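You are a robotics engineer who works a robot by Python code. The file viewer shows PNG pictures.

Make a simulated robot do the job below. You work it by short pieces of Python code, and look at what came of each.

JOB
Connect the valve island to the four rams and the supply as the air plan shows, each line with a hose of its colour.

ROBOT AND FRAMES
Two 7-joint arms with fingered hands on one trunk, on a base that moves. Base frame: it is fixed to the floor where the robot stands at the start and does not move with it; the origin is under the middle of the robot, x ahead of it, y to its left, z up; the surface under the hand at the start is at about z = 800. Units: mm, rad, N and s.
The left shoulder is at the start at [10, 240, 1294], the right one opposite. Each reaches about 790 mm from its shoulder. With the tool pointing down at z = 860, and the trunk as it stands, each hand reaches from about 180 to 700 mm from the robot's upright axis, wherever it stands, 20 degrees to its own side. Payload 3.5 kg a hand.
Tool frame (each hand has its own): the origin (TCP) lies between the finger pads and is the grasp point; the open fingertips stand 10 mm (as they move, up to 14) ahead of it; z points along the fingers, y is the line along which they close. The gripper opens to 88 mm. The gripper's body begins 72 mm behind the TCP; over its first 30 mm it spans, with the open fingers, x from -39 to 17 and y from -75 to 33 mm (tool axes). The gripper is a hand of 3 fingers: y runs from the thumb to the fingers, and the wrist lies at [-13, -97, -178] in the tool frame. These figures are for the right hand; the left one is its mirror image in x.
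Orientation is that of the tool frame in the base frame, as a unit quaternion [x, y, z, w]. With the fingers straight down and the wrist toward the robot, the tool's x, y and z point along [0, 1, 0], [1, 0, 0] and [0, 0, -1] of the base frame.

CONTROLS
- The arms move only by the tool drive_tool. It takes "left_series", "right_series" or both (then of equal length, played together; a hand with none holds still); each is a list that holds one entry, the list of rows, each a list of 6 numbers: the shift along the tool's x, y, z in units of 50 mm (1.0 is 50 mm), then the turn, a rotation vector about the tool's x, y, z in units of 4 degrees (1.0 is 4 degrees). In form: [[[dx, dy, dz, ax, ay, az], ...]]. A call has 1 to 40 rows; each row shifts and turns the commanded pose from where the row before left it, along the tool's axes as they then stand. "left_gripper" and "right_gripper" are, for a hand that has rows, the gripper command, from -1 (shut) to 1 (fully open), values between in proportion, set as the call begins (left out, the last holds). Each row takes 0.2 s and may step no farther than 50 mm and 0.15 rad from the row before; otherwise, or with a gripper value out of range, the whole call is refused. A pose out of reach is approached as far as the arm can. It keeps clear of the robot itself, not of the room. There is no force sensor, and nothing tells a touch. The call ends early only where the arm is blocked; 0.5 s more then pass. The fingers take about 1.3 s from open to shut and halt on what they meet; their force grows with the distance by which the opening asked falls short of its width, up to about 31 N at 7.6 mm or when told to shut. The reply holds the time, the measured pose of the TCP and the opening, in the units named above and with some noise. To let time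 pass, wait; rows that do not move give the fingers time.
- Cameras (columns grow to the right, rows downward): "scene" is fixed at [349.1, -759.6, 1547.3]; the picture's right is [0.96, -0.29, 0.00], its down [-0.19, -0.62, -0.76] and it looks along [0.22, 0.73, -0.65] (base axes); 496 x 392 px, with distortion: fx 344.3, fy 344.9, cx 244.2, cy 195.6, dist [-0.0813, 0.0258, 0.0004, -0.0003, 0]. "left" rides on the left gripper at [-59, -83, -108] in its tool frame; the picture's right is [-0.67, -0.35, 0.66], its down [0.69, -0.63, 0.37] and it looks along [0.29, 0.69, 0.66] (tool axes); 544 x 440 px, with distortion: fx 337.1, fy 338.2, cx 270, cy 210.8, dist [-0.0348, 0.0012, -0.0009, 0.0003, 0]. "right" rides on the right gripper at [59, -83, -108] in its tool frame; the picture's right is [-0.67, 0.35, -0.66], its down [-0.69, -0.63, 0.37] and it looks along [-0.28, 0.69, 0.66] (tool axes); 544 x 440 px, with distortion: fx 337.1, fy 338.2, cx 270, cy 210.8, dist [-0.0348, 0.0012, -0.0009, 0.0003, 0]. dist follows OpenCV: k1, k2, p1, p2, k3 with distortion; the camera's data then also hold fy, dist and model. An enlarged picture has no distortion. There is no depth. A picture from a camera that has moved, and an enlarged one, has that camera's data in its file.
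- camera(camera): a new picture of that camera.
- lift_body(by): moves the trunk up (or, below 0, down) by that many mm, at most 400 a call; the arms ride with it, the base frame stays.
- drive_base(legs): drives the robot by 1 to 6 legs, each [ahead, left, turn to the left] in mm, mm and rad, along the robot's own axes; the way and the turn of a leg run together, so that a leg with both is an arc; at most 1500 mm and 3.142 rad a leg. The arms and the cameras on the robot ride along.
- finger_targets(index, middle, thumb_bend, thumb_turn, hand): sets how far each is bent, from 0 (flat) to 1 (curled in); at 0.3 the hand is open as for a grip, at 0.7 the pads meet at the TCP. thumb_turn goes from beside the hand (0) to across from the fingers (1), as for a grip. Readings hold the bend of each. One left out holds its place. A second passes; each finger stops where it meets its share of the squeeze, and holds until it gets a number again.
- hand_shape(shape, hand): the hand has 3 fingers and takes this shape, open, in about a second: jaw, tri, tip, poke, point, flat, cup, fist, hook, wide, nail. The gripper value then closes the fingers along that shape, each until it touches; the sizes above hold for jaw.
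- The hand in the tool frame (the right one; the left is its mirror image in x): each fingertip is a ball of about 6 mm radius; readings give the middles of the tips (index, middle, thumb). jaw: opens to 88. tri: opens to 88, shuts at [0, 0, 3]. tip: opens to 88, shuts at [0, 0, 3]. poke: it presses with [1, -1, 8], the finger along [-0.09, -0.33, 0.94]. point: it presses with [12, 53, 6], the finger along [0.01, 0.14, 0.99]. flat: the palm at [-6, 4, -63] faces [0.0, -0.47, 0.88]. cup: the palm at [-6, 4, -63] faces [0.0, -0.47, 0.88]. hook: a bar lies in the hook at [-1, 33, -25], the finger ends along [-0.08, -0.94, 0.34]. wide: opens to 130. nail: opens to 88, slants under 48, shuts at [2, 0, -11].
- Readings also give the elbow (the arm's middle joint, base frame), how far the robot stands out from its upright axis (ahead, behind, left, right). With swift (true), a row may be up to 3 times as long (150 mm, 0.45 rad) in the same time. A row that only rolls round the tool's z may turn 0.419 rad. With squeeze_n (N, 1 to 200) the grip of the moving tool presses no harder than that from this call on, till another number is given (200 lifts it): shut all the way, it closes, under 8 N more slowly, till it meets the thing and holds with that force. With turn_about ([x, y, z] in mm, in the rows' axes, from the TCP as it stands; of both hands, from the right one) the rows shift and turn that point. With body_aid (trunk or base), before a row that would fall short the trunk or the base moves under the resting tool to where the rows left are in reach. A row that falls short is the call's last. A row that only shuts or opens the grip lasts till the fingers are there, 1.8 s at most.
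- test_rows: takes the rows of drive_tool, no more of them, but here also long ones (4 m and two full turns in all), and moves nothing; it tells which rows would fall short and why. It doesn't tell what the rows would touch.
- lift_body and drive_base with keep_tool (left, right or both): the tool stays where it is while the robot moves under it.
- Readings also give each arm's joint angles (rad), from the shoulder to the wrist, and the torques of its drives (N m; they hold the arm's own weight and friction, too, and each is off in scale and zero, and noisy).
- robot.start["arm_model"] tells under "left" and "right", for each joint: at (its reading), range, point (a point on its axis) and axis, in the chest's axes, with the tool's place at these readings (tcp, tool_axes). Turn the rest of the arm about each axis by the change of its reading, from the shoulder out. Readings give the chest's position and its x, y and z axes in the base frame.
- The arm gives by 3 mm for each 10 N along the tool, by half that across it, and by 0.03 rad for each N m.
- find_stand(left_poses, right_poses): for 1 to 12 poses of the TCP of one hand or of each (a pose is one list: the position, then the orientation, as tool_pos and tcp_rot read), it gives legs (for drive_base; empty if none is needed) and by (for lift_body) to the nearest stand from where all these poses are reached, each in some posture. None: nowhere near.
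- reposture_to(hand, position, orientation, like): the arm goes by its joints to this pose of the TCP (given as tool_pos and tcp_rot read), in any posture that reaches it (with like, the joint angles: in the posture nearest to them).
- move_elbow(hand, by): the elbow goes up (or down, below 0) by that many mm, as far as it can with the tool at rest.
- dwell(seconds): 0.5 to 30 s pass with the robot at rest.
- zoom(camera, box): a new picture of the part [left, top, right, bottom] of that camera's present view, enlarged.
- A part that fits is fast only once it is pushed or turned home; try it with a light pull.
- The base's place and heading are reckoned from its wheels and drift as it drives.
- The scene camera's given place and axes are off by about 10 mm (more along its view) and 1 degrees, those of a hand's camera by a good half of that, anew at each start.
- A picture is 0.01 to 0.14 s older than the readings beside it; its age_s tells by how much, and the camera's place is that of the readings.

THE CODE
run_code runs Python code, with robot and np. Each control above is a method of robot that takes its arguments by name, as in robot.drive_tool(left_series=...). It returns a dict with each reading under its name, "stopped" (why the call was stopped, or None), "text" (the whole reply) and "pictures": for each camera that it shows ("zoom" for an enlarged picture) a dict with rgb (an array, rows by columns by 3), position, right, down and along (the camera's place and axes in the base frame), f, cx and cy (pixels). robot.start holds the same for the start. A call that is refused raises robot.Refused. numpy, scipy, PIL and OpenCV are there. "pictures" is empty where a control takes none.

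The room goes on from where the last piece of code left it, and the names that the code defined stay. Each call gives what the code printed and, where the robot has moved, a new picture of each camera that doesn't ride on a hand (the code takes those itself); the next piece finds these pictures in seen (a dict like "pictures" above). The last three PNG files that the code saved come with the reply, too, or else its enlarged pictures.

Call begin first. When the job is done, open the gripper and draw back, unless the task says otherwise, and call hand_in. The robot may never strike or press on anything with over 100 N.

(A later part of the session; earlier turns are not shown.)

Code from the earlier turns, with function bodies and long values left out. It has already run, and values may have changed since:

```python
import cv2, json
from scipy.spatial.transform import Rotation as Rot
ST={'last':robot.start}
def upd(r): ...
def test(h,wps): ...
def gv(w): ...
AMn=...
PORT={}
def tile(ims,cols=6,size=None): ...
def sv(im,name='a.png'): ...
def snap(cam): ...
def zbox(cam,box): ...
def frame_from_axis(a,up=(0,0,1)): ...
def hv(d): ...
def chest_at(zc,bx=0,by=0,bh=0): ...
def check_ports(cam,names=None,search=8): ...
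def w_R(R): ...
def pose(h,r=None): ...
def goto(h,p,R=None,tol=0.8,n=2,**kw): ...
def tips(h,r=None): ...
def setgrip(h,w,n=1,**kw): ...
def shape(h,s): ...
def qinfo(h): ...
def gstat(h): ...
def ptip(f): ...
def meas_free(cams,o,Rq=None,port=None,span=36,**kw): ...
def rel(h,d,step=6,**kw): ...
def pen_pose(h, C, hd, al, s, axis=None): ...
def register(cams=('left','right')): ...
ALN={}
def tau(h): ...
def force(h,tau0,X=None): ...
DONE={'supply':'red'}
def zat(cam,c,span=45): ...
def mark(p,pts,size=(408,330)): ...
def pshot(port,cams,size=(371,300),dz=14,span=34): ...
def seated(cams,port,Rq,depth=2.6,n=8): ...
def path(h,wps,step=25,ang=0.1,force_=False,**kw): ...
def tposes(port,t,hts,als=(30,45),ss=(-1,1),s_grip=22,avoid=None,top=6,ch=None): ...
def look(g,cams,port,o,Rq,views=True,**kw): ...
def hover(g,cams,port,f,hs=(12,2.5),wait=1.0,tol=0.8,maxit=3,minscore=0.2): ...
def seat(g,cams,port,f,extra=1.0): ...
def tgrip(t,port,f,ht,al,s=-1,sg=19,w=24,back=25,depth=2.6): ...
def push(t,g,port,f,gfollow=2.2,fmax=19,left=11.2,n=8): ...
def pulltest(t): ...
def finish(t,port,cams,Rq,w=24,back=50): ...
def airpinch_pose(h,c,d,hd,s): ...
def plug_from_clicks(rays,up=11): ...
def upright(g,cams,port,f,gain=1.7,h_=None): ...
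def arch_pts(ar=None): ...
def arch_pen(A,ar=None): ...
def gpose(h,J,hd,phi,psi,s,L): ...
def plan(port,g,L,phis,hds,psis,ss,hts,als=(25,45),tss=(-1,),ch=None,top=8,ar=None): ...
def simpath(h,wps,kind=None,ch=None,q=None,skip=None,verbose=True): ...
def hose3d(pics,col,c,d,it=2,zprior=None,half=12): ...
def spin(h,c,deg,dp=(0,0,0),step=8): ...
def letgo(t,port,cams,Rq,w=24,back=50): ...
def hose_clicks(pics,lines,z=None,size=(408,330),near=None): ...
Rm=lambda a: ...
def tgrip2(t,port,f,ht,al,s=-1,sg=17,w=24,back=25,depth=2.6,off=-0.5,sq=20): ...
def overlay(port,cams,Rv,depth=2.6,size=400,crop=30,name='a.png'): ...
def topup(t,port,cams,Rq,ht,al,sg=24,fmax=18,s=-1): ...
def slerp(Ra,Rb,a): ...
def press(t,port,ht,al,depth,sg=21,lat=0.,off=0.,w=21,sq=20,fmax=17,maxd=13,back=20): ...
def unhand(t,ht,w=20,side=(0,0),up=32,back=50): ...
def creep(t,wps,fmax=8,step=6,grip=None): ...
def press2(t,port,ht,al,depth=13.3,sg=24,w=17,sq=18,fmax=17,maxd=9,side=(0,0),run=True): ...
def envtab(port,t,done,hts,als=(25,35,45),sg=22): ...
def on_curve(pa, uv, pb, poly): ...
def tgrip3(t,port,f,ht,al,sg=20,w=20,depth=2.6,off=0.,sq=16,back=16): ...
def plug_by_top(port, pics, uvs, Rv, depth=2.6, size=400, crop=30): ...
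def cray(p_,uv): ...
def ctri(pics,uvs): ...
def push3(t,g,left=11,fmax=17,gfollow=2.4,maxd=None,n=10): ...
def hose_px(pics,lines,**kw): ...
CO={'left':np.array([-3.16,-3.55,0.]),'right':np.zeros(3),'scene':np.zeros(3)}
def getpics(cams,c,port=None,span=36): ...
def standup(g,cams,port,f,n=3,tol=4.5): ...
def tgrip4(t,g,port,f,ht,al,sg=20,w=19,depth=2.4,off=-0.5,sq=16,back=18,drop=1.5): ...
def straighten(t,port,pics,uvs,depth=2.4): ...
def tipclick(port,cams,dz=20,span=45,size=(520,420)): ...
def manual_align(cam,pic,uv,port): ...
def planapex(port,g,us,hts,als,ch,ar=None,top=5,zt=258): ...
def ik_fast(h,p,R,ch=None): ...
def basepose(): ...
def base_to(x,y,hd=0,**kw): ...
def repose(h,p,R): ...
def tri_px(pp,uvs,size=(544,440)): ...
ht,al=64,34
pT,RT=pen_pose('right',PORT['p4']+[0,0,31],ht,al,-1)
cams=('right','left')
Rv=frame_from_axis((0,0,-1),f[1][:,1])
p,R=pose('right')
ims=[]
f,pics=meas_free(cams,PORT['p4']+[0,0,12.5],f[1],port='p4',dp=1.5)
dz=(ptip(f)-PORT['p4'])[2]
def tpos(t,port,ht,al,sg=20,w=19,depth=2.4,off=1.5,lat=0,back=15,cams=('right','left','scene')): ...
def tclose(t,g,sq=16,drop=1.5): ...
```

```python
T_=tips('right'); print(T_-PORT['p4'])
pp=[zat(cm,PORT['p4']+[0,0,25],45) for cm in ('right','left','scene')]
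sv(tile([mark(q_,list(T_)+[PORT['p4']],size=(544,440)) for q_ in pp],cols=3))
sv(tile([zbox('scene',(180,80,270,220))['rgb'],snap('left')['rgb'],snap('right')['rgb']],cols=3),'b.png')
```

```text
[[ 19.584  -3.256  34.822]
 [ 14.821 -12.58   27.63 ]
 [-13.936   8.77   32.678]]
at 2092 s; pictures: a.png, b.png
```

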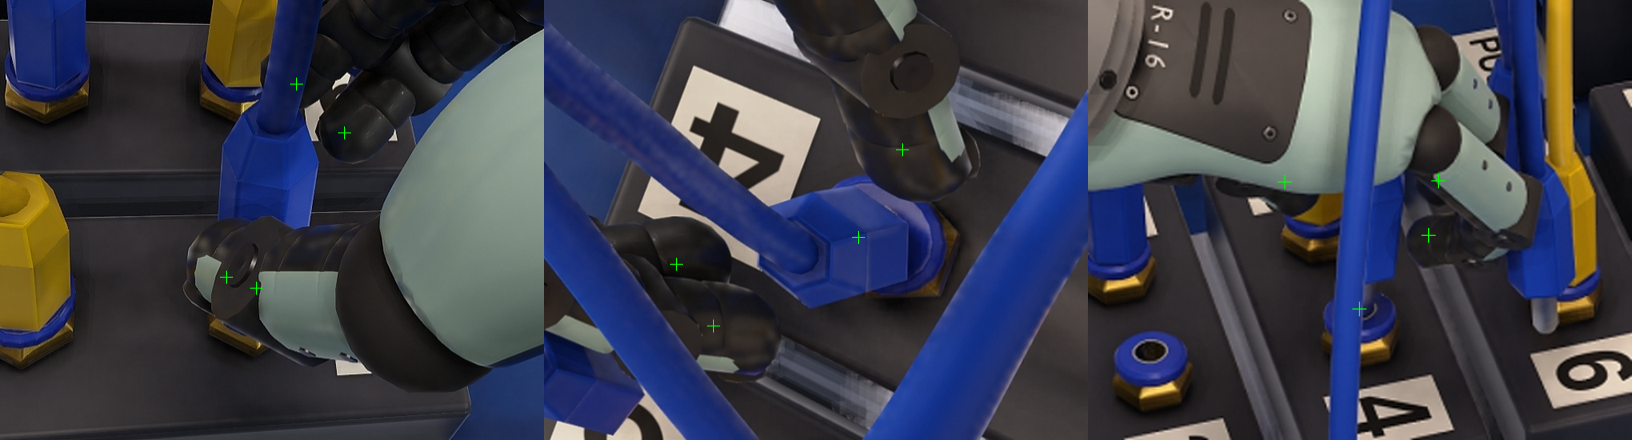

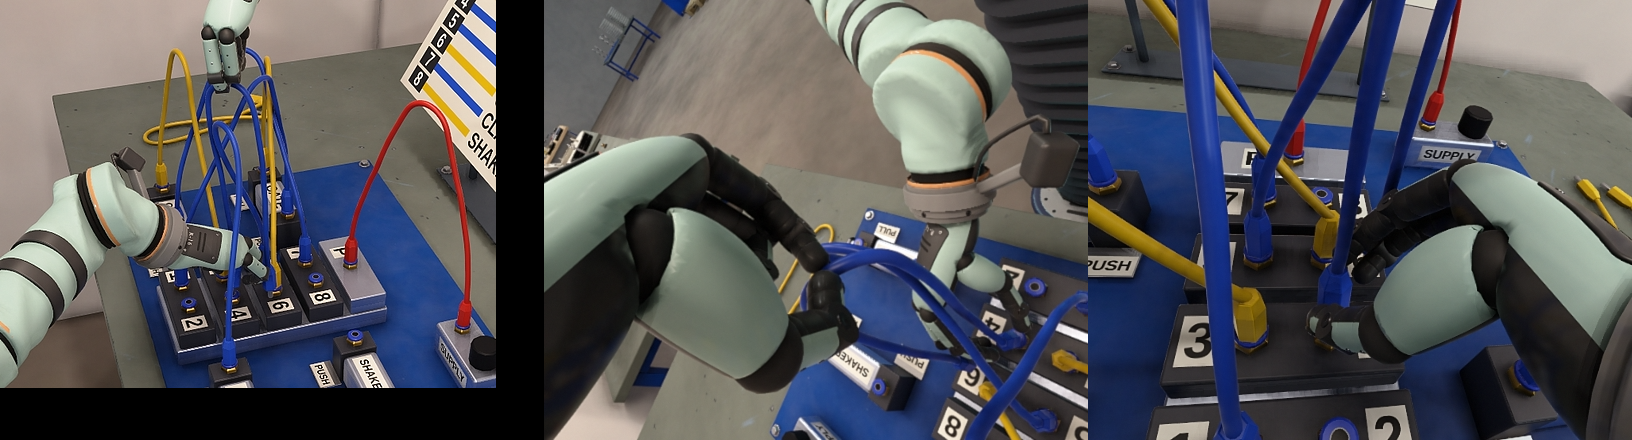

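```python
rel('left',[-1.0,-1.0,1.6]); upd(robot.dwell(seconds=0.8))
T_=tips('right')
pp=[zat(cm,PORT['p4']+[0,0,25],45) for cm in ('right','left','scene')]
sv(tile([mark(q_,list(T_)+[PORT['p4'],PORT['p4']+[0,0,42]],size=(544,440)) for q_ in pp],cols=3))
```

```text
at 2094 s; pictures: scene, a.png
```

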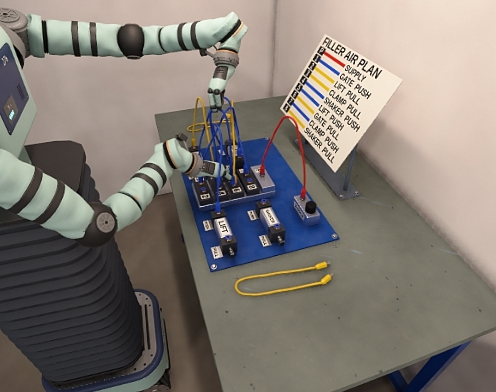

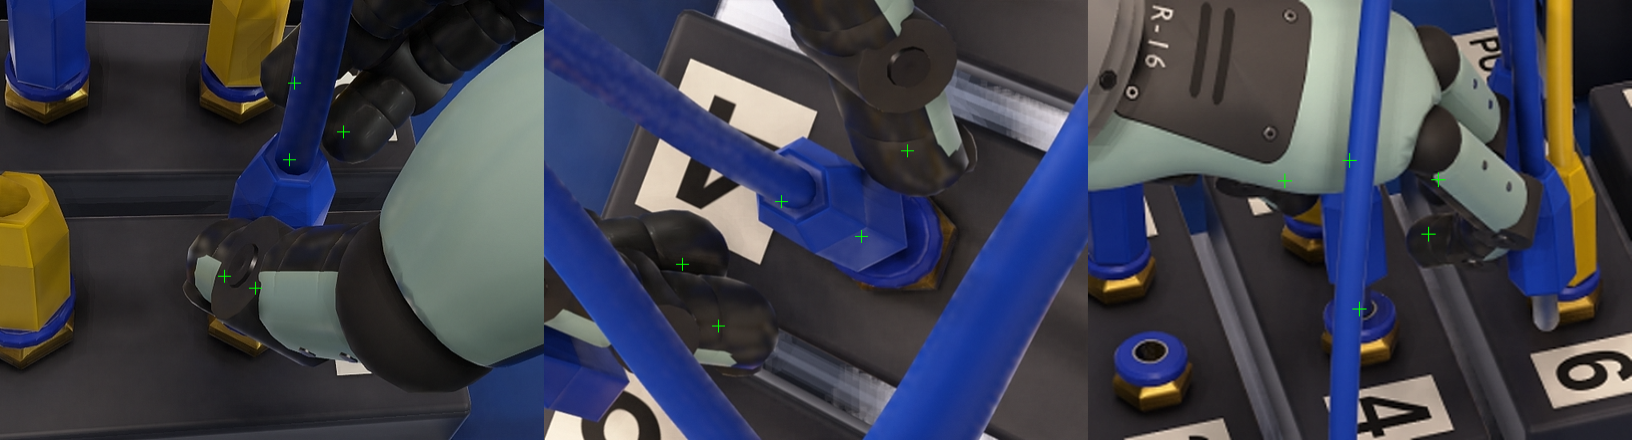

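```python
tclose('right','left',drop=0)
pics=overlay('p4',('right','left','scene'),Rv)
```

```text
w 9.9 tips [[5.5, 7.8, 2.7], [-9.6, 10.1, 3.0], [-0.3, -11.8, 2.2]] gap 8.8
w 8.8 tips [[5.2, 6.8, 2.3], [-9.0, 10.4, 2.8], [1.3, -9.9, 2.3]] gap 6.5 [ 0.7  0.3 -0.2]
at 2097 s; pictures: scene, a.png
```

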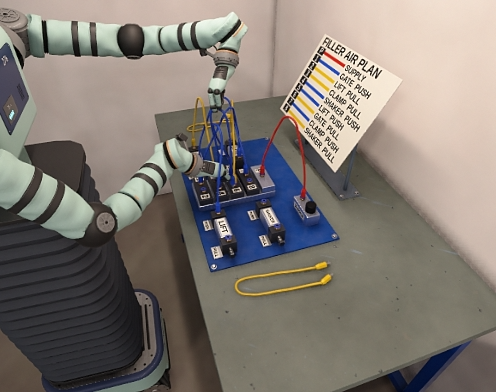

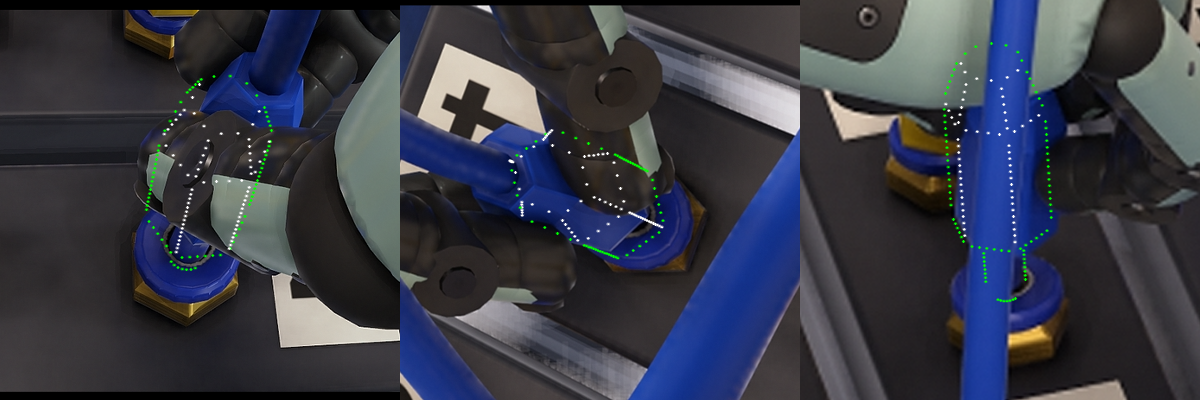

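```python
straighten('right','p4',pics[:2],[(266,90),(97,166)],depth=1.5)
pics=overlay('p4',('right','left','scene'),Rv)
```

```text
top [ 1.7 -5.8 42.2] 0.5
lean [-7.6 -2.3  0. ]
[ 1.9 -0.8  0.3]
at 2098 s; pictures: scene, a.png
```

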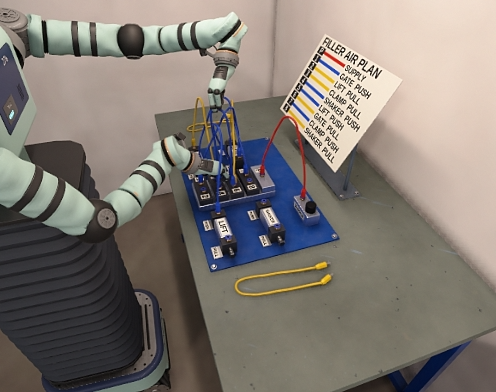

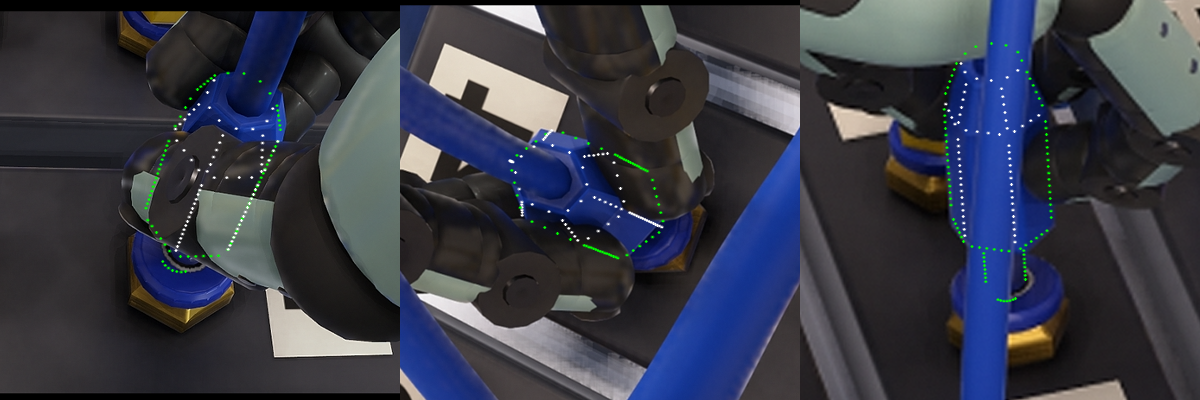

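```python
push3('right','left',left=10)
pics=overlay('p4',('right','left','scene'),Rv,depth=13.8)
```

```text
-2.2 mm 3.8 N; -5.7 mm 5.3 N; -7.5 mm 8.1 N; -9.9 mm 12.4 N; -12.6 mm 12.5 N; -14.5 mm 17.2 N; [ 2. -1. 17.] w 7.7 tips [[4.6, 6.6, 2.0], [-10.1, 11.2, 2.7], [0.3, -8.1, 2.2]] gap 5.0
at 2104 s; pictures: scene, a.png
```

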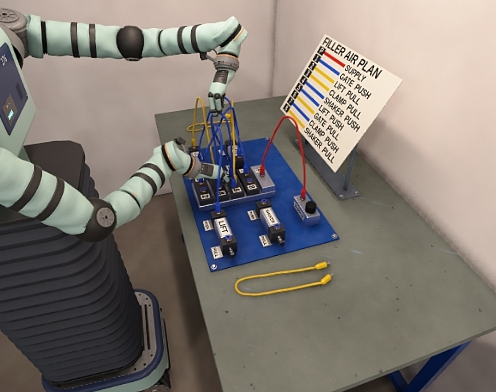

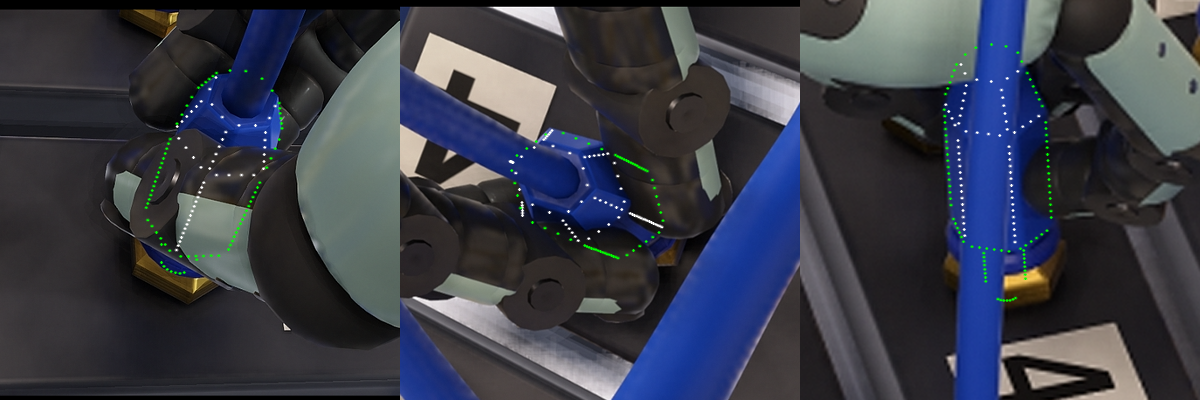

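```python
z0=pose('right')[0][2]; rel('right',[0,0,-2.0],step=2); print(pose('right')[0][2]-z0,force('right',ST['t0']).round(1))
F=force('right',ST['t0'])[2]; rel('right',[0,0,max(F-5,0)*0.4],step=2.5); setgrip('right',20,n=3)
path('right',[(pT-hv(ht)*16+[-3,0,-2],RT),(pT-hv(ht)*34+[-18,0,15],RT)],step=8)
f2,pics=seated(('right','left'),'p4',Rv,depth=13.8)
ims=[]; pshot('p4',('right','left','scene'),size=(544,440),span=24,dz=10); sv(tile(ims,cols=3))
```

```text
-2.3999999999999773 [ 3.5 -0.2 16.1]
tip-port [  0.2  -1.2 -15.4] tilt [ 0.2 -0.2] score [0.4  0.28]
at 2109 s; pictures: scene, a.png
```

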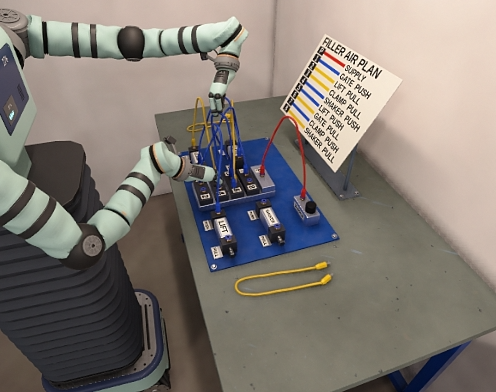

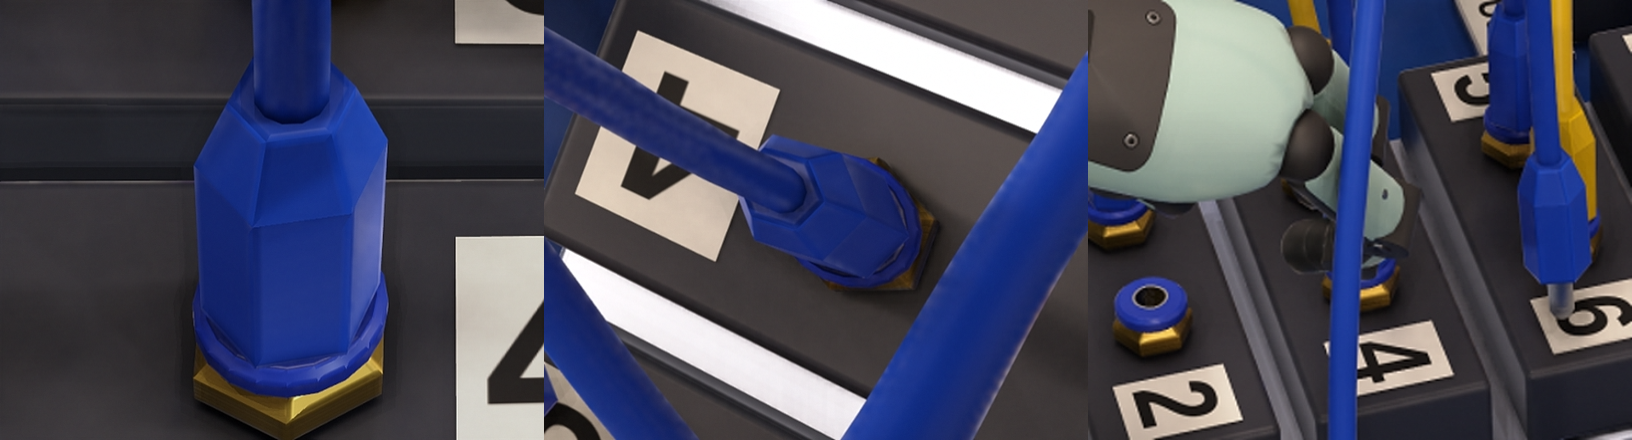

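```python
rel('left',[0,0,-2.0])
def press3(t,port,ht,al,sg=24,w=18,sq=18,fmax=17,maxd=9,off=1.0,pre=None):
    # top-up from a pose already near the plug; returns to where it began
    p0,R0=pose(t); C=PORT[port]+[0,0,sg+0.5]+hv(ht)*off; p,R=pen_pose(t,C,ht,al,-1)
    setgrip(t,w+2,n=1); ST['tf']=tau(t)
    if not creep(t,[(p-hv(ht)*15+[0,0,5],R),(p,R)],fmax=9): return False
    goto(t,p,R,n=1); t0=tau(t); ST['t0']=t0; z0=pose(t)[0]
    setgrip(t,0,n=3,squeeze_n=sq); print(gstat(t),force(t,t0).round(1),(pose(t)[0]-z0).round(1))
    for k in range(9):
        rel(t,[0,0,-3],step=3); F=force(t,t0); print('%.1f mm %.1f N'%((pose(t)[0]-z0)[2],F[2]),end='; ')
        if F[2]>fmax or (pose(t)[0]-z0)[2]<-maxd: break
    print(gstat(t)); rel(t,[0,0,max(F[2]-5,0)*0.5],step=2.5); setgrip(t,w+2,n=3)
    path(t,[(p-hv(ht)*16+[0,0,5],R),(p0,R0)],step=8); return True
print(press3('right','p4',ht,al))
ims=[]; pshot('p4',('right','left'),size=(544,440),span=24,dz=10); ims.append(zbox('scene',(180,80,270,220))['rgb']); sv(tile(ims,cols=3))
```

```text
F [ 0.  0. -1.] err [-0.9 -1.3  0.8]; F [-1. -1.  0.] err [ 0.3 -0.   1.3]; 
w 7.3 tips [[4.8, 5.6, 2.0], [-8.6, 9.0, 3.2], [1.4, -9.5, 2.1]] gap 4.8 [-0.   0.8  0.1] [ 0.3  0.5 -0.3]
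0.2 mm 2.8 N; 0.4 mm 14.6 N; 0.0 mm 22.7 N; w 4.2 tips [[2.8, -1.5, 0.4], [-11.4, 9.8, 3.1], [-0.1, -7.2, 1.1]] gap -0.6
True
at 2121 s; pictures: scene, a.png
```

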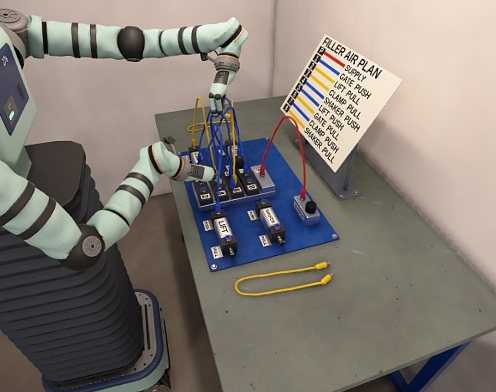

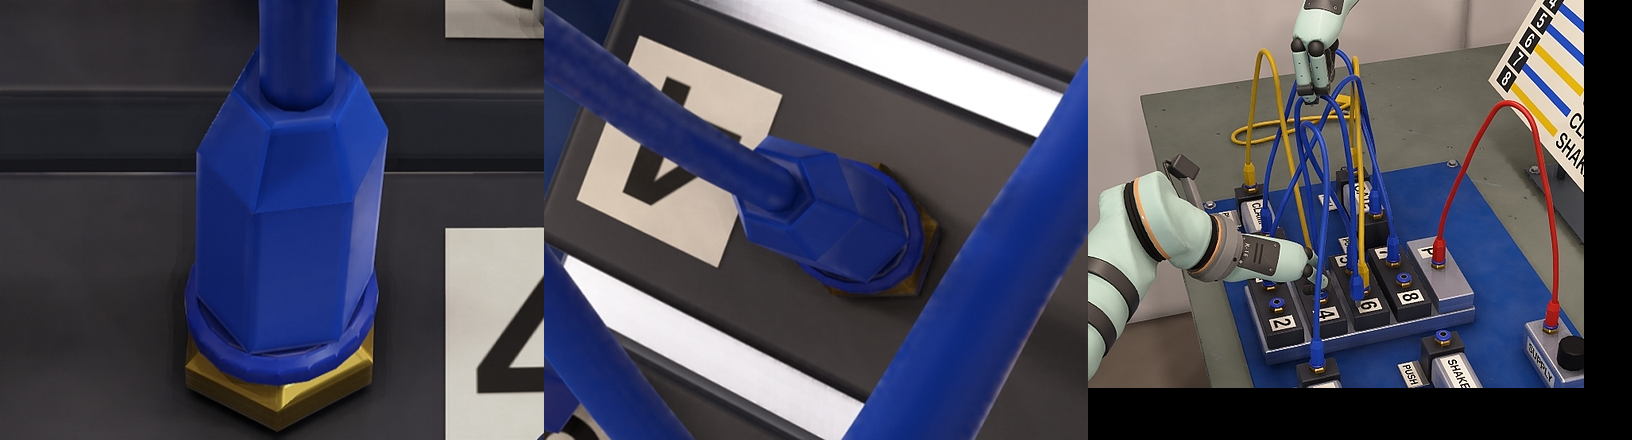

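```python
DONE['p4']='blue'
pL,RL=pose('left'); print(pL,basepose(),ST['last']['chest position'])
for st in [(-9,33,0),(30,-40,0),(50,-100,0),(50,-100,12),(60,-150,10),(50,-220,18)]:
    for zc in (1295,1250):
        ch=chest_at(zc,*st); row=[]
        b=ik_fast('left',pL+hv(-42)*45+[0,0,-5],RL,ch); row.append('L:%s'%(None if b is None else round(b[0],2)))
        for hd in (90,100,110,120):
            for c_ in ((578,30,955),(617,-20,975)):
                p_,R_=airpinch_pose('right',c_,(0,0,-1),hd,-1); b=ik_fast('right',p_,R_,ch); row.append('%d:%s'%(hd,None if b is None else round(b[0],2)))
        for h_ in (-30,-15):
            p_,R_=pen_pose('left',PORT['shaker_push']+[0,0,31],h_,40,-1); b=ik_fast('left',p_,R_,ch); row.append('T%d:%s'%(h_,None if b is None else round(b[0],2)))
        print(st,zc,' '.join(row))
```

```text
[ 512.294   75.183 1102.6  ] (np.float64(-16.537659703975393), np.float64(33.08395154436011), np.float64(-0.10076793052193932)) [-24.4, 36.0, 1294.6]
(-9, 33, 0) 1295 L:None 90:0.72 90:None 100:None 100:None 110:None 110:None 120:None 120:None T-30:None T-15:None
(-9, 33, 0) 1250 L:0.49 90:0.33 90:0.36 100:0.42 100:None 110:None 110:None 120:None 120:None T-30:1.23 T-15:None
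(30, -40, 0) 1295 L:0.28 90:0.52 90:0.52 100:None 100:None 110:None 110:None 120:None 120:None T-30:0.72 T-15:0.97
(30, -40, 0) 1250 L:0.35 90:0.35 90:0.34 100:0.4 100:0.39 110:0.55 110:None 120:None 120:None T-30:0.6 T-15:0.61
(50, -100, 0) 1295 L:0.32 90:0.69 90:0.58 100:None 100:None 110:None 110:None 120:None 120:None T-30:0.46 T-15:0.48
(50, -100, 0) 1250 L:0.44 90:0.43 90:0.38 100:0.5 100:0.44 110:0.66 110:0.76 120:None 120:None T-30:0.41 T-15:0.37
(50, -100, 12) 1295 L:0.44 90:0.31 90:0.28 100:0.36 100:0.32 110:0.44 110:0.41 120:None 120:None T-30:0.67 T-15:1.19
(50, -100, 12) 1250 L:0.53 90:0.24 90:0.24 100:0.28 100:0.27 110:0.31 110:0.27 120:0.35 120:0.33 T-30:0.55 T-15:0.78
(60, -150, 10) 1295 L:0.44 90:0.45 90:0.37 100:0.55 100:0.44 110:None 110:None 120:None 120:None T-30:0.43 T-15:0.67
(60, -150, 10) 1250 L:0.62 90:0.32 90:0.28 100:0.37 100:0.32 110:0.42 110:0.36 120:0.56 120:0.51 T-30:0.37 T-15:0.51
(50, -220, 18) 1295 L:None 90:0.55 90:0.38 100:0.73 100:0.48 110:None 110:None 120:None 120:None T-30:0.42 T-15:0.7
(50, -220, 18) 1250 L:None 90:0.33 90:0.27 100:0.39 100:0.33 110:0.47 110:0.37 120:0.75 120:0.55 T-30:0.32 T-15:0.56
at 2121 s; pictures: none, as the robot has not moved
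```

```python
wr=[(np.array([435,35,925.]),RT),(np.array([400,10,945.]),RT),(np.array([390,-60,990.]),RT),(np.array([410,-210,1000.]),RT)]
simpath('right',wr); path('right',wr,step=20)
p,R=pose('left'); path('left',[(p+hv(-42)*22+[0,0,-3],R),(p+hv(-42)*45+[0,0,-10],R)],step=6)
upd(robot.dwell(seconds=0.8)); print(gstat('left'))
sv(tile([zbox('scene',(180,80,270,220))['rgb'],snap('left')['rgb'],snap('right')['rgb']],cols=3))
```

```text
right [env,arch,arm,sign,|q6|] [[41, -1, 116, 327, 139], [54, 26, 134, 363, 150], [82, 54, 149, 386, 159], [132, 106, 172, 399, 120]] q [ 0.08  0.95 -0.36  2.21  0.75 -1.2   1.84] elbow [  50. -443. 1112.]
Traceback (most recent call last):
  File "code369", line 3, in <module>
    p,R=pose('left'); path('left',[(p+hv(-42)*22+[0,0,-3],R),(p+hv(-42)*45+[0,0,-10],R)],step=6)
                      ~~~~^^^^^^^^^^^^^^^^^^^^^^^^^^^^^^^^^^^^^^^^^^^^^^^^^^^^^^^^^^^^^^^^^^^^^^
  File "code100", line 4, in path
    if not t.startswith('every') and not force_: raise RuntimeError(t)
                                                 ^^^^^^^^^^^^^^^^^^^^^
RuntimeError: left hand would fall short: row 2 (row 2: the arm is stretched; short by 8.0 mm and 0.0 rad; the last pose is in reach with the trunk moved by -50.0 mm; with body_aid the robot looks for a place from which the rows are in reach)
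at 2126 s; pictures: scene
```

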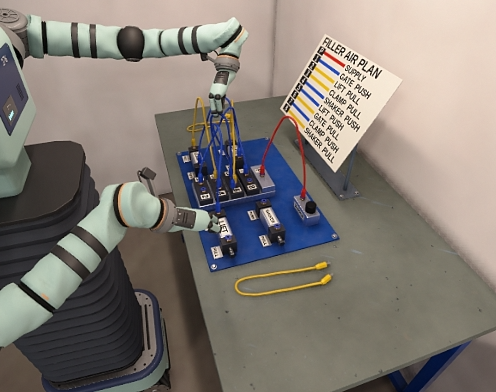

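```python
p,R=pose('left'); path('left',[(p+hv(-42)*12+[0,0,-7],R)],step=5); p1=pose('left')[0]
base_to(45,-50,0,keep_tool='left'); print(pose('left')[0]-p1,gstat('left'))
base_to(58,-145,0,keep_tool='left'); print(pose('left')[0]-p1,gstat('left'))
base_to(*basepose()[:2],10,keep_tool='left'); print(pose('left')[0]-p1,gstat('left'),qinfo('left'))
r=upd(robot.lift_body(by=-45.0,keep_tool='both')); print(r['stopped'],pose('left')[0]-p1,gstat('left'),qinfo('left'),pose('right')[0],qinfo('right'))
sv(tile([zbox('scene',(180,80,270,220))['rgb'],snap('left')['rgb'],snap('right')['rgb']],cols=3))
```

```text
stopped None [ 46.6 -45.3   0.2]
[-2.497  3.502  0.9  ] w 0.0 tips [[-2.7, 6.5, -10.2], [7.0, -2.1, -49.4], [-1.8, -8.5, -11.1]] gap -1.3
stopped None [  56.9 -140.2   -0. ]
[-2.793  9.302  1.8  ] w 0.0 tips [[-2.7, 6.5, -10.2], [7.0, -2.1, -49.4], [-1.8, -8.5, -11.1]] gap -1.3
stopped None [  56.8 -142.     9.9]
[-1.495  6.501  0.8  ] w 0.0 tips [[-2.7, 6.5, -10.2], [7.0, -2.1, -49.4], [-1.8, -8.5, -11.1]] gap -1.3 left q [ 1.18  0.63 -0.79  1.14  2.6  -2.18 -0.75] margin 0.27 elbow [312.8, 248.5, 1237.5]
None [-1.895  7.001  1.9  ] w 0.0 tips [[-2.7, 6.5, -10.2], [7.0, -2.1, -49.4], [-1.8, -8.5, -11.1]] gap -1.3 left q [ 1.26  0.7  -0.8   1.21  2.7  -2.21 -0.65] margin 0.16 elbow [319.7, 259.5, 1217.0] [ 517.102 -310.321 1000.7  ] right q [ 0.13  1.   -0.27  2.32  0.91 -1.35  1.9 ] margin 0.20 elbow [225.5, -606.5, 1087.1]
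at 2137 s; pictures: scene, a.png
```

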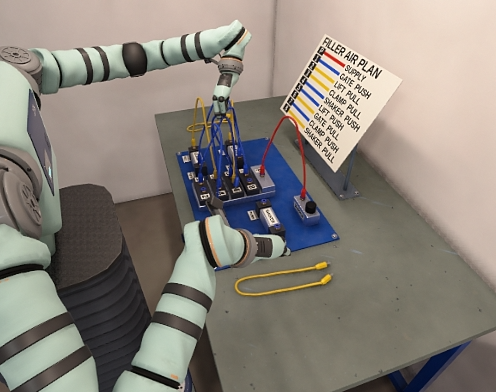

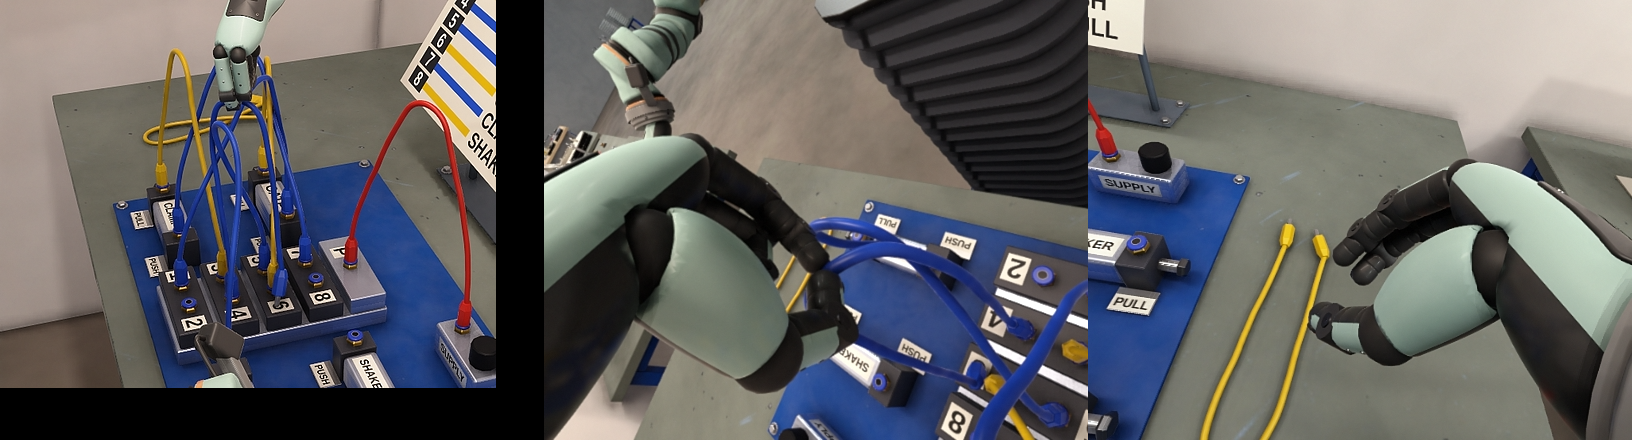

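```python
p,R=pose('left'); M=lambda a,u=-40: Rot.from_rotvec(hv(u-90)*np.radians(a)).as_matrix()
wl=[(p+hv(-45)*15+[0,0,4],M(4)@R),(p+hv(-45)*35+[0,0,2],M(8)@R),(p+hv(-45)*50+[0,0,-1],M(10)@R)]
simpath('left',wl); path('left',wl,step=6,ang=0.04); print(gstat('left'),pose('left')[0])
shape('right','nail'); setgrip('right',24,n=1)
pr,Rr=airpinch_pose('right',(612,-90,965),(0,0,-1),105,-1)
wr=[(np.array([590,-230,985.]),slerp(pose('right')[1],Rr,0.5)),(pr,Rr)]
print(test('right',wr)[:200]); simpath('right',wr)
```

```text
left [env,arch,arm,sign,|q6|] [[212, -1, 301, 311, 217], [211, 5, 292, 302, 212], [208, 19, 285, 291, 210]] q [ 1.24  0.59 -0.68  1.13  2.52 -2.1  -0.82] elbow [ 324.  232. 1199.]
w 0.0 tips [[-2.7, 6.5, -10.2], [7.0, -2.1, -49.4], [-1.8, -7.7, -10.7]] gap -2.1 [ 554.768   40.15  1095.2  ]
every row is in reach
right fingertips at the last pose, as now bent (base frame): [[637.0, -88.0, 965.0], [627.0, -121.0, 955.0], [605.0, -98.0, 965.0]]
right [env,arch,arm,sign,|q6|] [[161, 233, 259, 273, 58], [76, 99, 171, 157, 47]] q [ 0.53  0.26 -0.31  1.09  2.3  -0.85  0.08] elbow [ 305. -396. 1004.]
at 2142 s; pictures: scene
```

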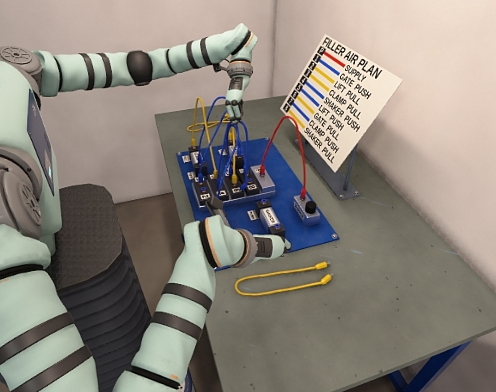

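```python
pf,Rf=airpinch_pose('right',(617,-20,975),(0,0,-1),112,-1); pm,Rm=airpinch_pose('right',(595,15,950),(0,0,-1),108,-1)
simpath('right',wr+[(pm,Rm),(pf,Rf)]); print(test('right',wr+[(pm,Rm),(pf,Rf)])[:100]); print(ik_fast('right',pf,Rf)); print(AMn['right']['rng'])
path('right',wr,step=22); print(qinfo('right'))
register(('right',)); o,_=check_ports('left',search=8); print({k:v.round(1) for k,v in o.items()})
sv(tile([zbox('scene',(190,90,280,230))['rgb'],snap('left')['rgb'],snap('right')['rgb']],cols=3))
```

```text
right [env,arch,arm,sign,|q6|] [[161, 233, 259, 273, 58], [76, 99, 171, 157, 47], [42, 66, 124, 153, 82], [48, 48, 124, 140, 88]] q [ 0.73  0.13 -0.32  0.81  2.34 -0.96  0.02] elbow [ 343. -338. 1035.]
every row is in reach
right fingertips at the last pose, as now bent (base frame): [[642.0, -16.0, 9
(np.float64(0.35566546317833336), array([ 1.285,  0.374, -2.062,  0.818, -1.559, -1.07 , -0.831]))
[[-1.152  2.967]
 [-0.401  2.566]
 [-2.566  2.566]
 [ 0.035  2.513]
 [-2.862  2.862]
 [-2.862  2.862]
 [-3.002  3.002]]
right q [ 0.52  0.24 -0.27  1.09  2.26 -0.87  0.09] margin 0.60 elbow [308.5, -391.9, 1001.4]
right 0 ; drift {'d': array([-8.787, -0.139,  0.   ]), 'th': np.float64(-0.04347215100885699)} rms 0.0
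{'lift_pull': array([-3.6,  3.7,  0. ]), 'shaker_push': array([-3.7,  3.8, -0. ]), 'shaker_pull': array([-3.6,  3.6,  0. ])}
at 2146 s; pictures: scene, a.png
```

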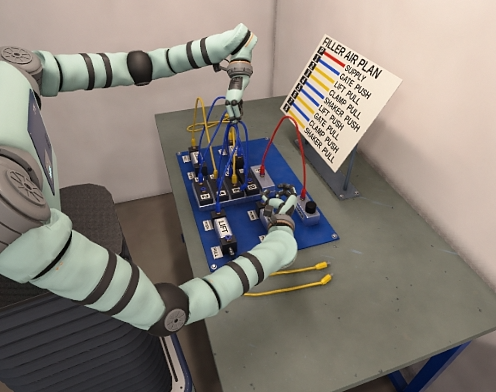

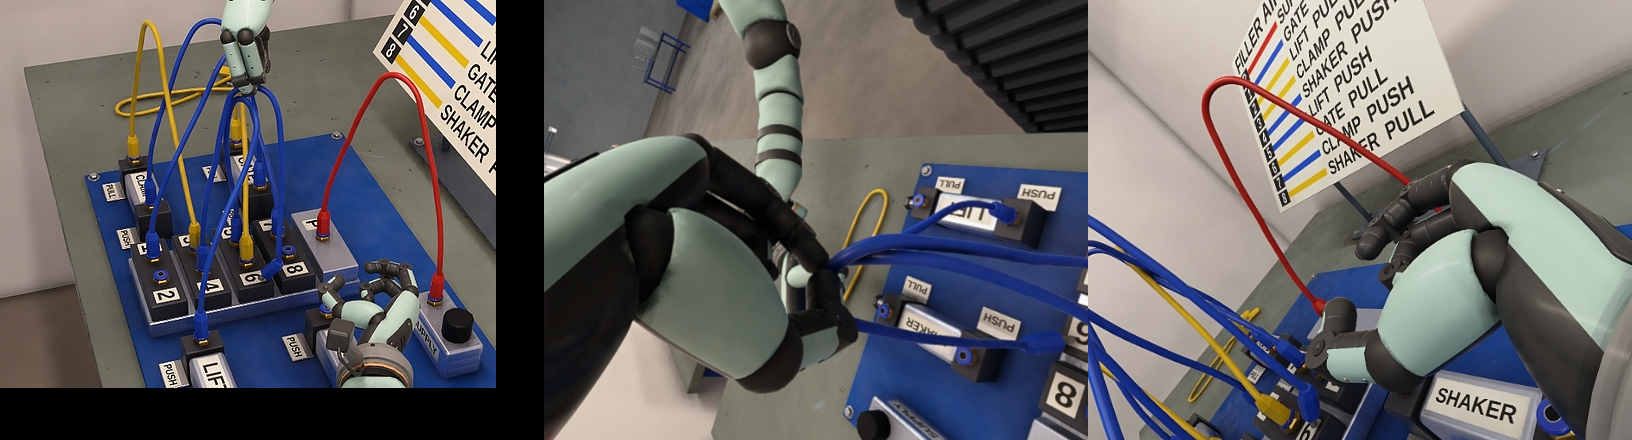

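```python
CO['left']=np.zeros(3); register(('left',))
p,R=pose('left')
wl=[(p+hv(-50)*6+[0,0,3],M(5,-50)@R),(p+hv(-50)*10+[0,0,3],M(9,-50)@R)]
simpath('left',wl); path('left',wl,step=4,ang=0.03); upd(robot.dwell(seconds=1.0)); print(gstat('left'),pose('left')[0])
c0=np.array([600,15,915.]); pp=[zat(cm,c0,85) for cm in ('right','left','scene')]
sv(tile([mark(q_,[c0],size=(544,440)) for q_ in pp],cols=3))
```

```text
left 3 [-3.6  3.7]; drift {'d': array([-5.135, -3.823,  0.   ]), 'th': np.float64(-0.05063193107888599)} rms 0.06
left [env,arch,arm,sign,|q6|] [[207, 32, 170, 284, 204], [208, 36, 168, 282, 199]] q [ 1.16  0.58 -0.58  1.2   2.45 -1.99 -0.94] elbow [ 320.  237. 1177.]
w 0.0 tips [[-2.7, 6.5, -10.2], [7.0, -2.1, -49.4], [-2.0, -9.5, -10.9]] gap -0.3 [ 564.506   28.56  1099.9  ]
at 2148 s; pictures: scene, a.png
```

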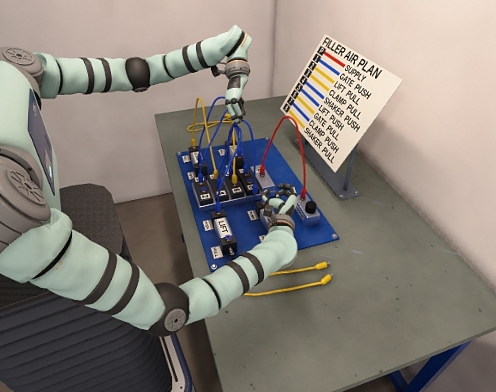

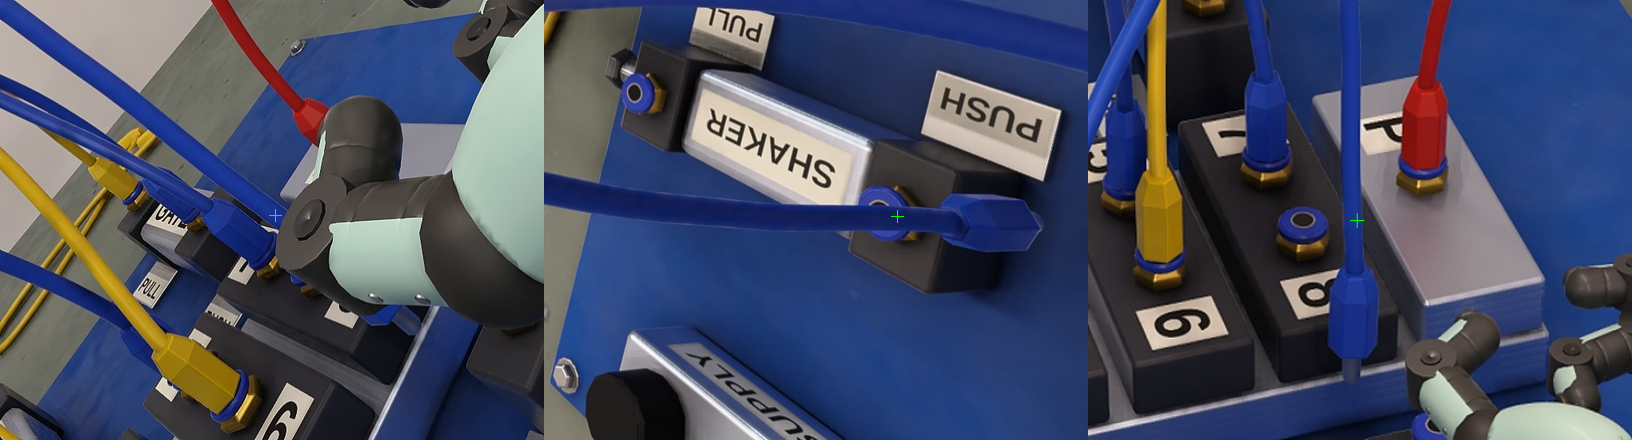

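```python
top,e=tri_px(pp[1:],[(411,221),(266,274)]); print('plug top',top,e)
zp=top[2]+72
c,d=hose_clicks(pp,[[(60,62),(200,162)],[(106,200),(300,218)],[(262,40),(265,200)]],z=zp,size=(544,440))
c2,d2=hose3d(pp,'blue',c,d,half=10)
pg,Rg=airpinch_pose('right',c,d,108,-1)
wr=[(pg-Rg[:,2]*55,Rg),(pg-Rg[:,2]*22,Rg)]
simpath('right',wr+[(pg,Rg)]); path('right',wr,step=12)
pp=[zat(cm,c,45) for cm in ('right','left','scene')]
sv(tile([mark(q_,[c,c+d*20,c-d*20],size=(544,440)) for q_ in pp],cols=3))
```

```text
plug top [600.238  17.676 891.903] 0.3
hose [597.8  17.8 963.9] [ 0.05  0.02 -1.  ] sv 0.51
hose at [599.5  17.6 963.9] head 61.2 pitch -88.4 views [13] sv 0.00
right [env,arch,arm,sign,|q6|] [[51, 58, 136, 142, 89], [47, 58, 122, 148, 86], [48, 64, 113, 156, 83]] q [ 0.66  0.01 -0.27  0.86  2.24 -0.83 -0.11] elbow [ 319. -314. 1017.]
at 2151 s; pictures: scene, a.png
```

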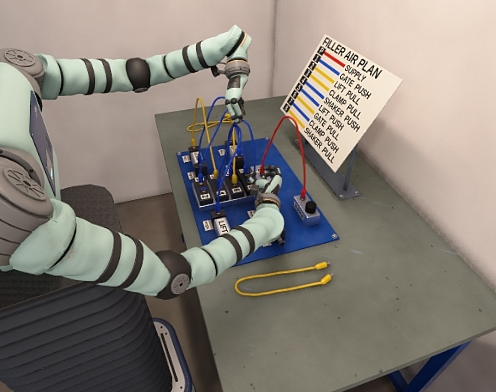

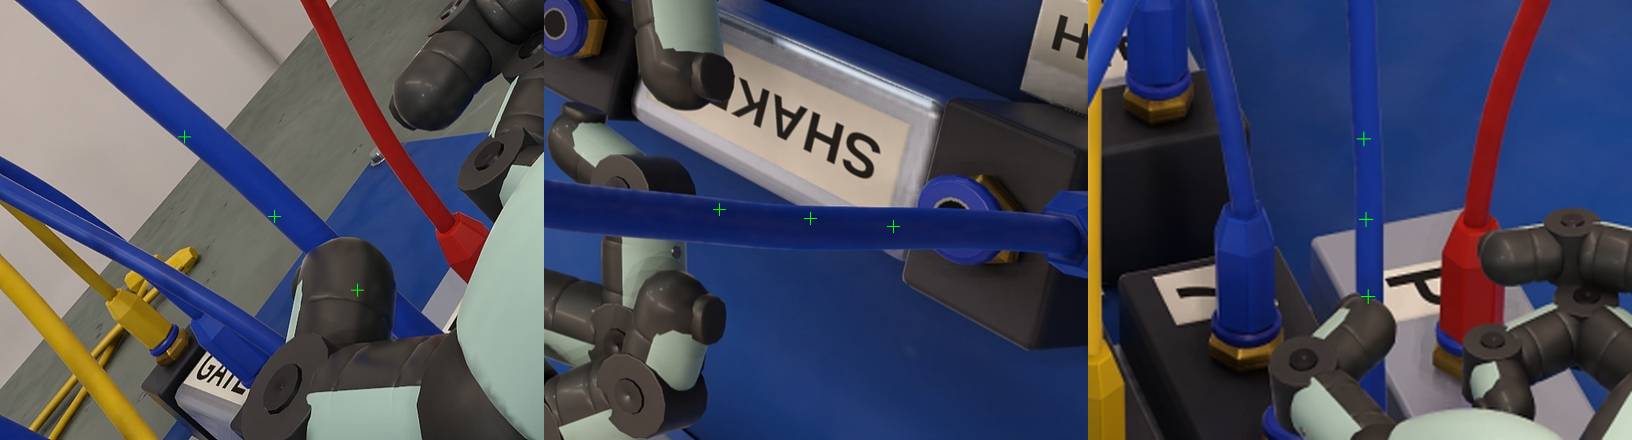

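```python
c,d=hose_clicks(pp,[[(130,78),(300,222)],[(175,220),(349,229)],[(278,139),(281,280)]],z=zp,size=(544,440))
cR,_=hose_clicks([pp[0],pp[2]],[[(130,78),(300,222)],[(278,139),(281,280)]],z=zp,size=(544,440))
c=(c+cR)/2; d=np.array([0.02,0.0,-1.]); pg,Rg=airpinch_pose('right',c,d,108,-1)
goto('right',pg,Rg,step=6,tol=0.7)
T_=tips('right'); print((T_[[0,2]].mean(0)-c).round(1))
pp=[zat(cm,c,35) for cm in ('right','left','scene')]
sv(tile([mark(q_,[c,T_[0],T_[2]],size=(544,440)) for q_ in pp],cols=3))
```

```text
hose [599.   17.6 963.9] [ 0.04 -0.03 -1.  ] sv 0.58
hose [612.5  66.6 963.9] [ 0.22  0.69 -0.69] sv 0.03
[ 0.9 -1.1 -0.1]
at 2154 s; pictures: scene, a.png
```

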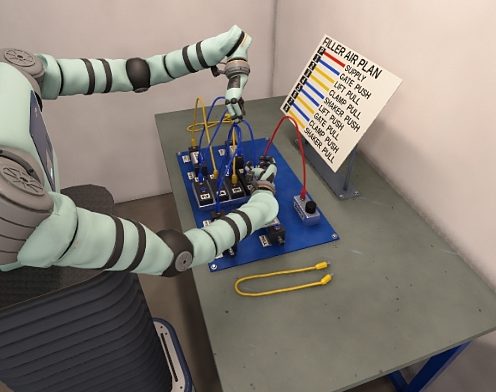

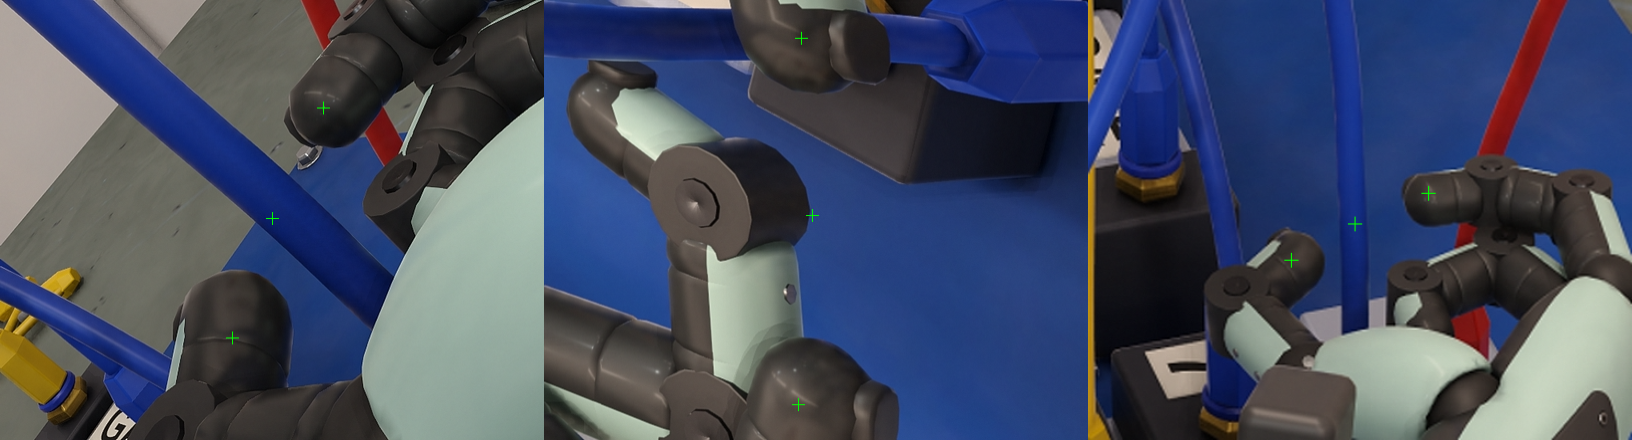

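```python
c=np.array([599.0,17.6,963.9]); pg,Rg=airpinch_pose('right',c,d,108,-1)
p,R=pose('right'); path('right',[(pg+Rg[:,2]*((p-pg)@Rg[:,2]),Rg)],step=5); goto('right',pg,Rg,step=6,tol=0.7); upd(robot.dwell(seconds=0.8))
T_=tips('right'); print((T_[[0,2]].mean(0)-c).round(1))
pp=[zat(cm,c,35) for cm in ('right','left','scene')]
sv(tile([mark(q_,[c,T_[0],T_[2]],size=(544,440)) for q_ in pp],cols=3))
```

```text
[ 0.4 -2.8 -0.5]
at 2159 s; pictures: scene, a.png
```

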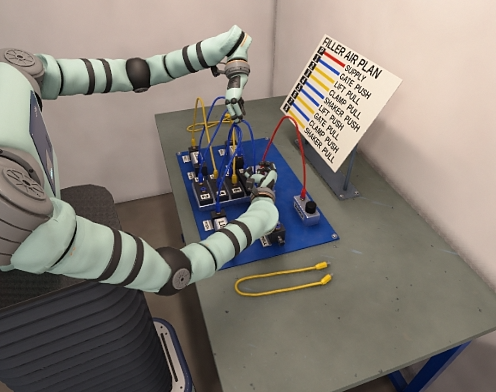

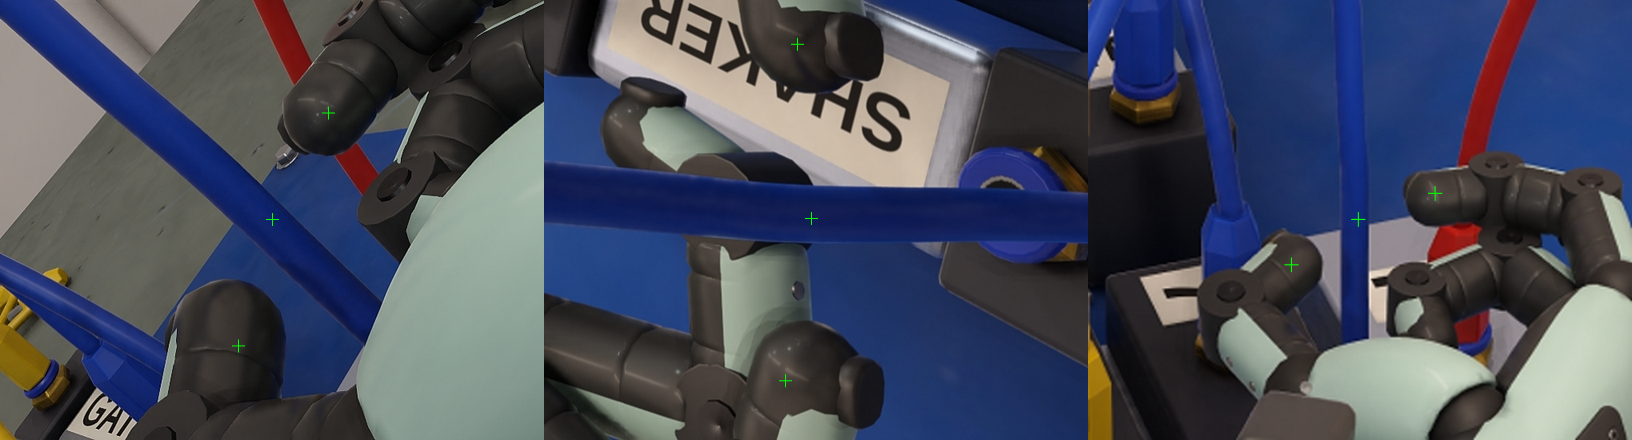

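```python
rel('right',Rg[:,2]*1.0); setgrip('right',0,n=2,squeeze_n=7); print(gstat('right'))
pp=[zat(cm,c,35) for cm in ('right','left','scene')]
sv(tile([cv2.resize(q_['rgb'],(544,440)) for q_ in pp],cols=3))
```

```text
w 0.1 tips [[5.3, 5.4, -8.9], [-8.1, -3.0, -43.2], [2.8, -10.4, -9.5]] gap -0.4
at 2161 s; pictures: scene, a.png
```

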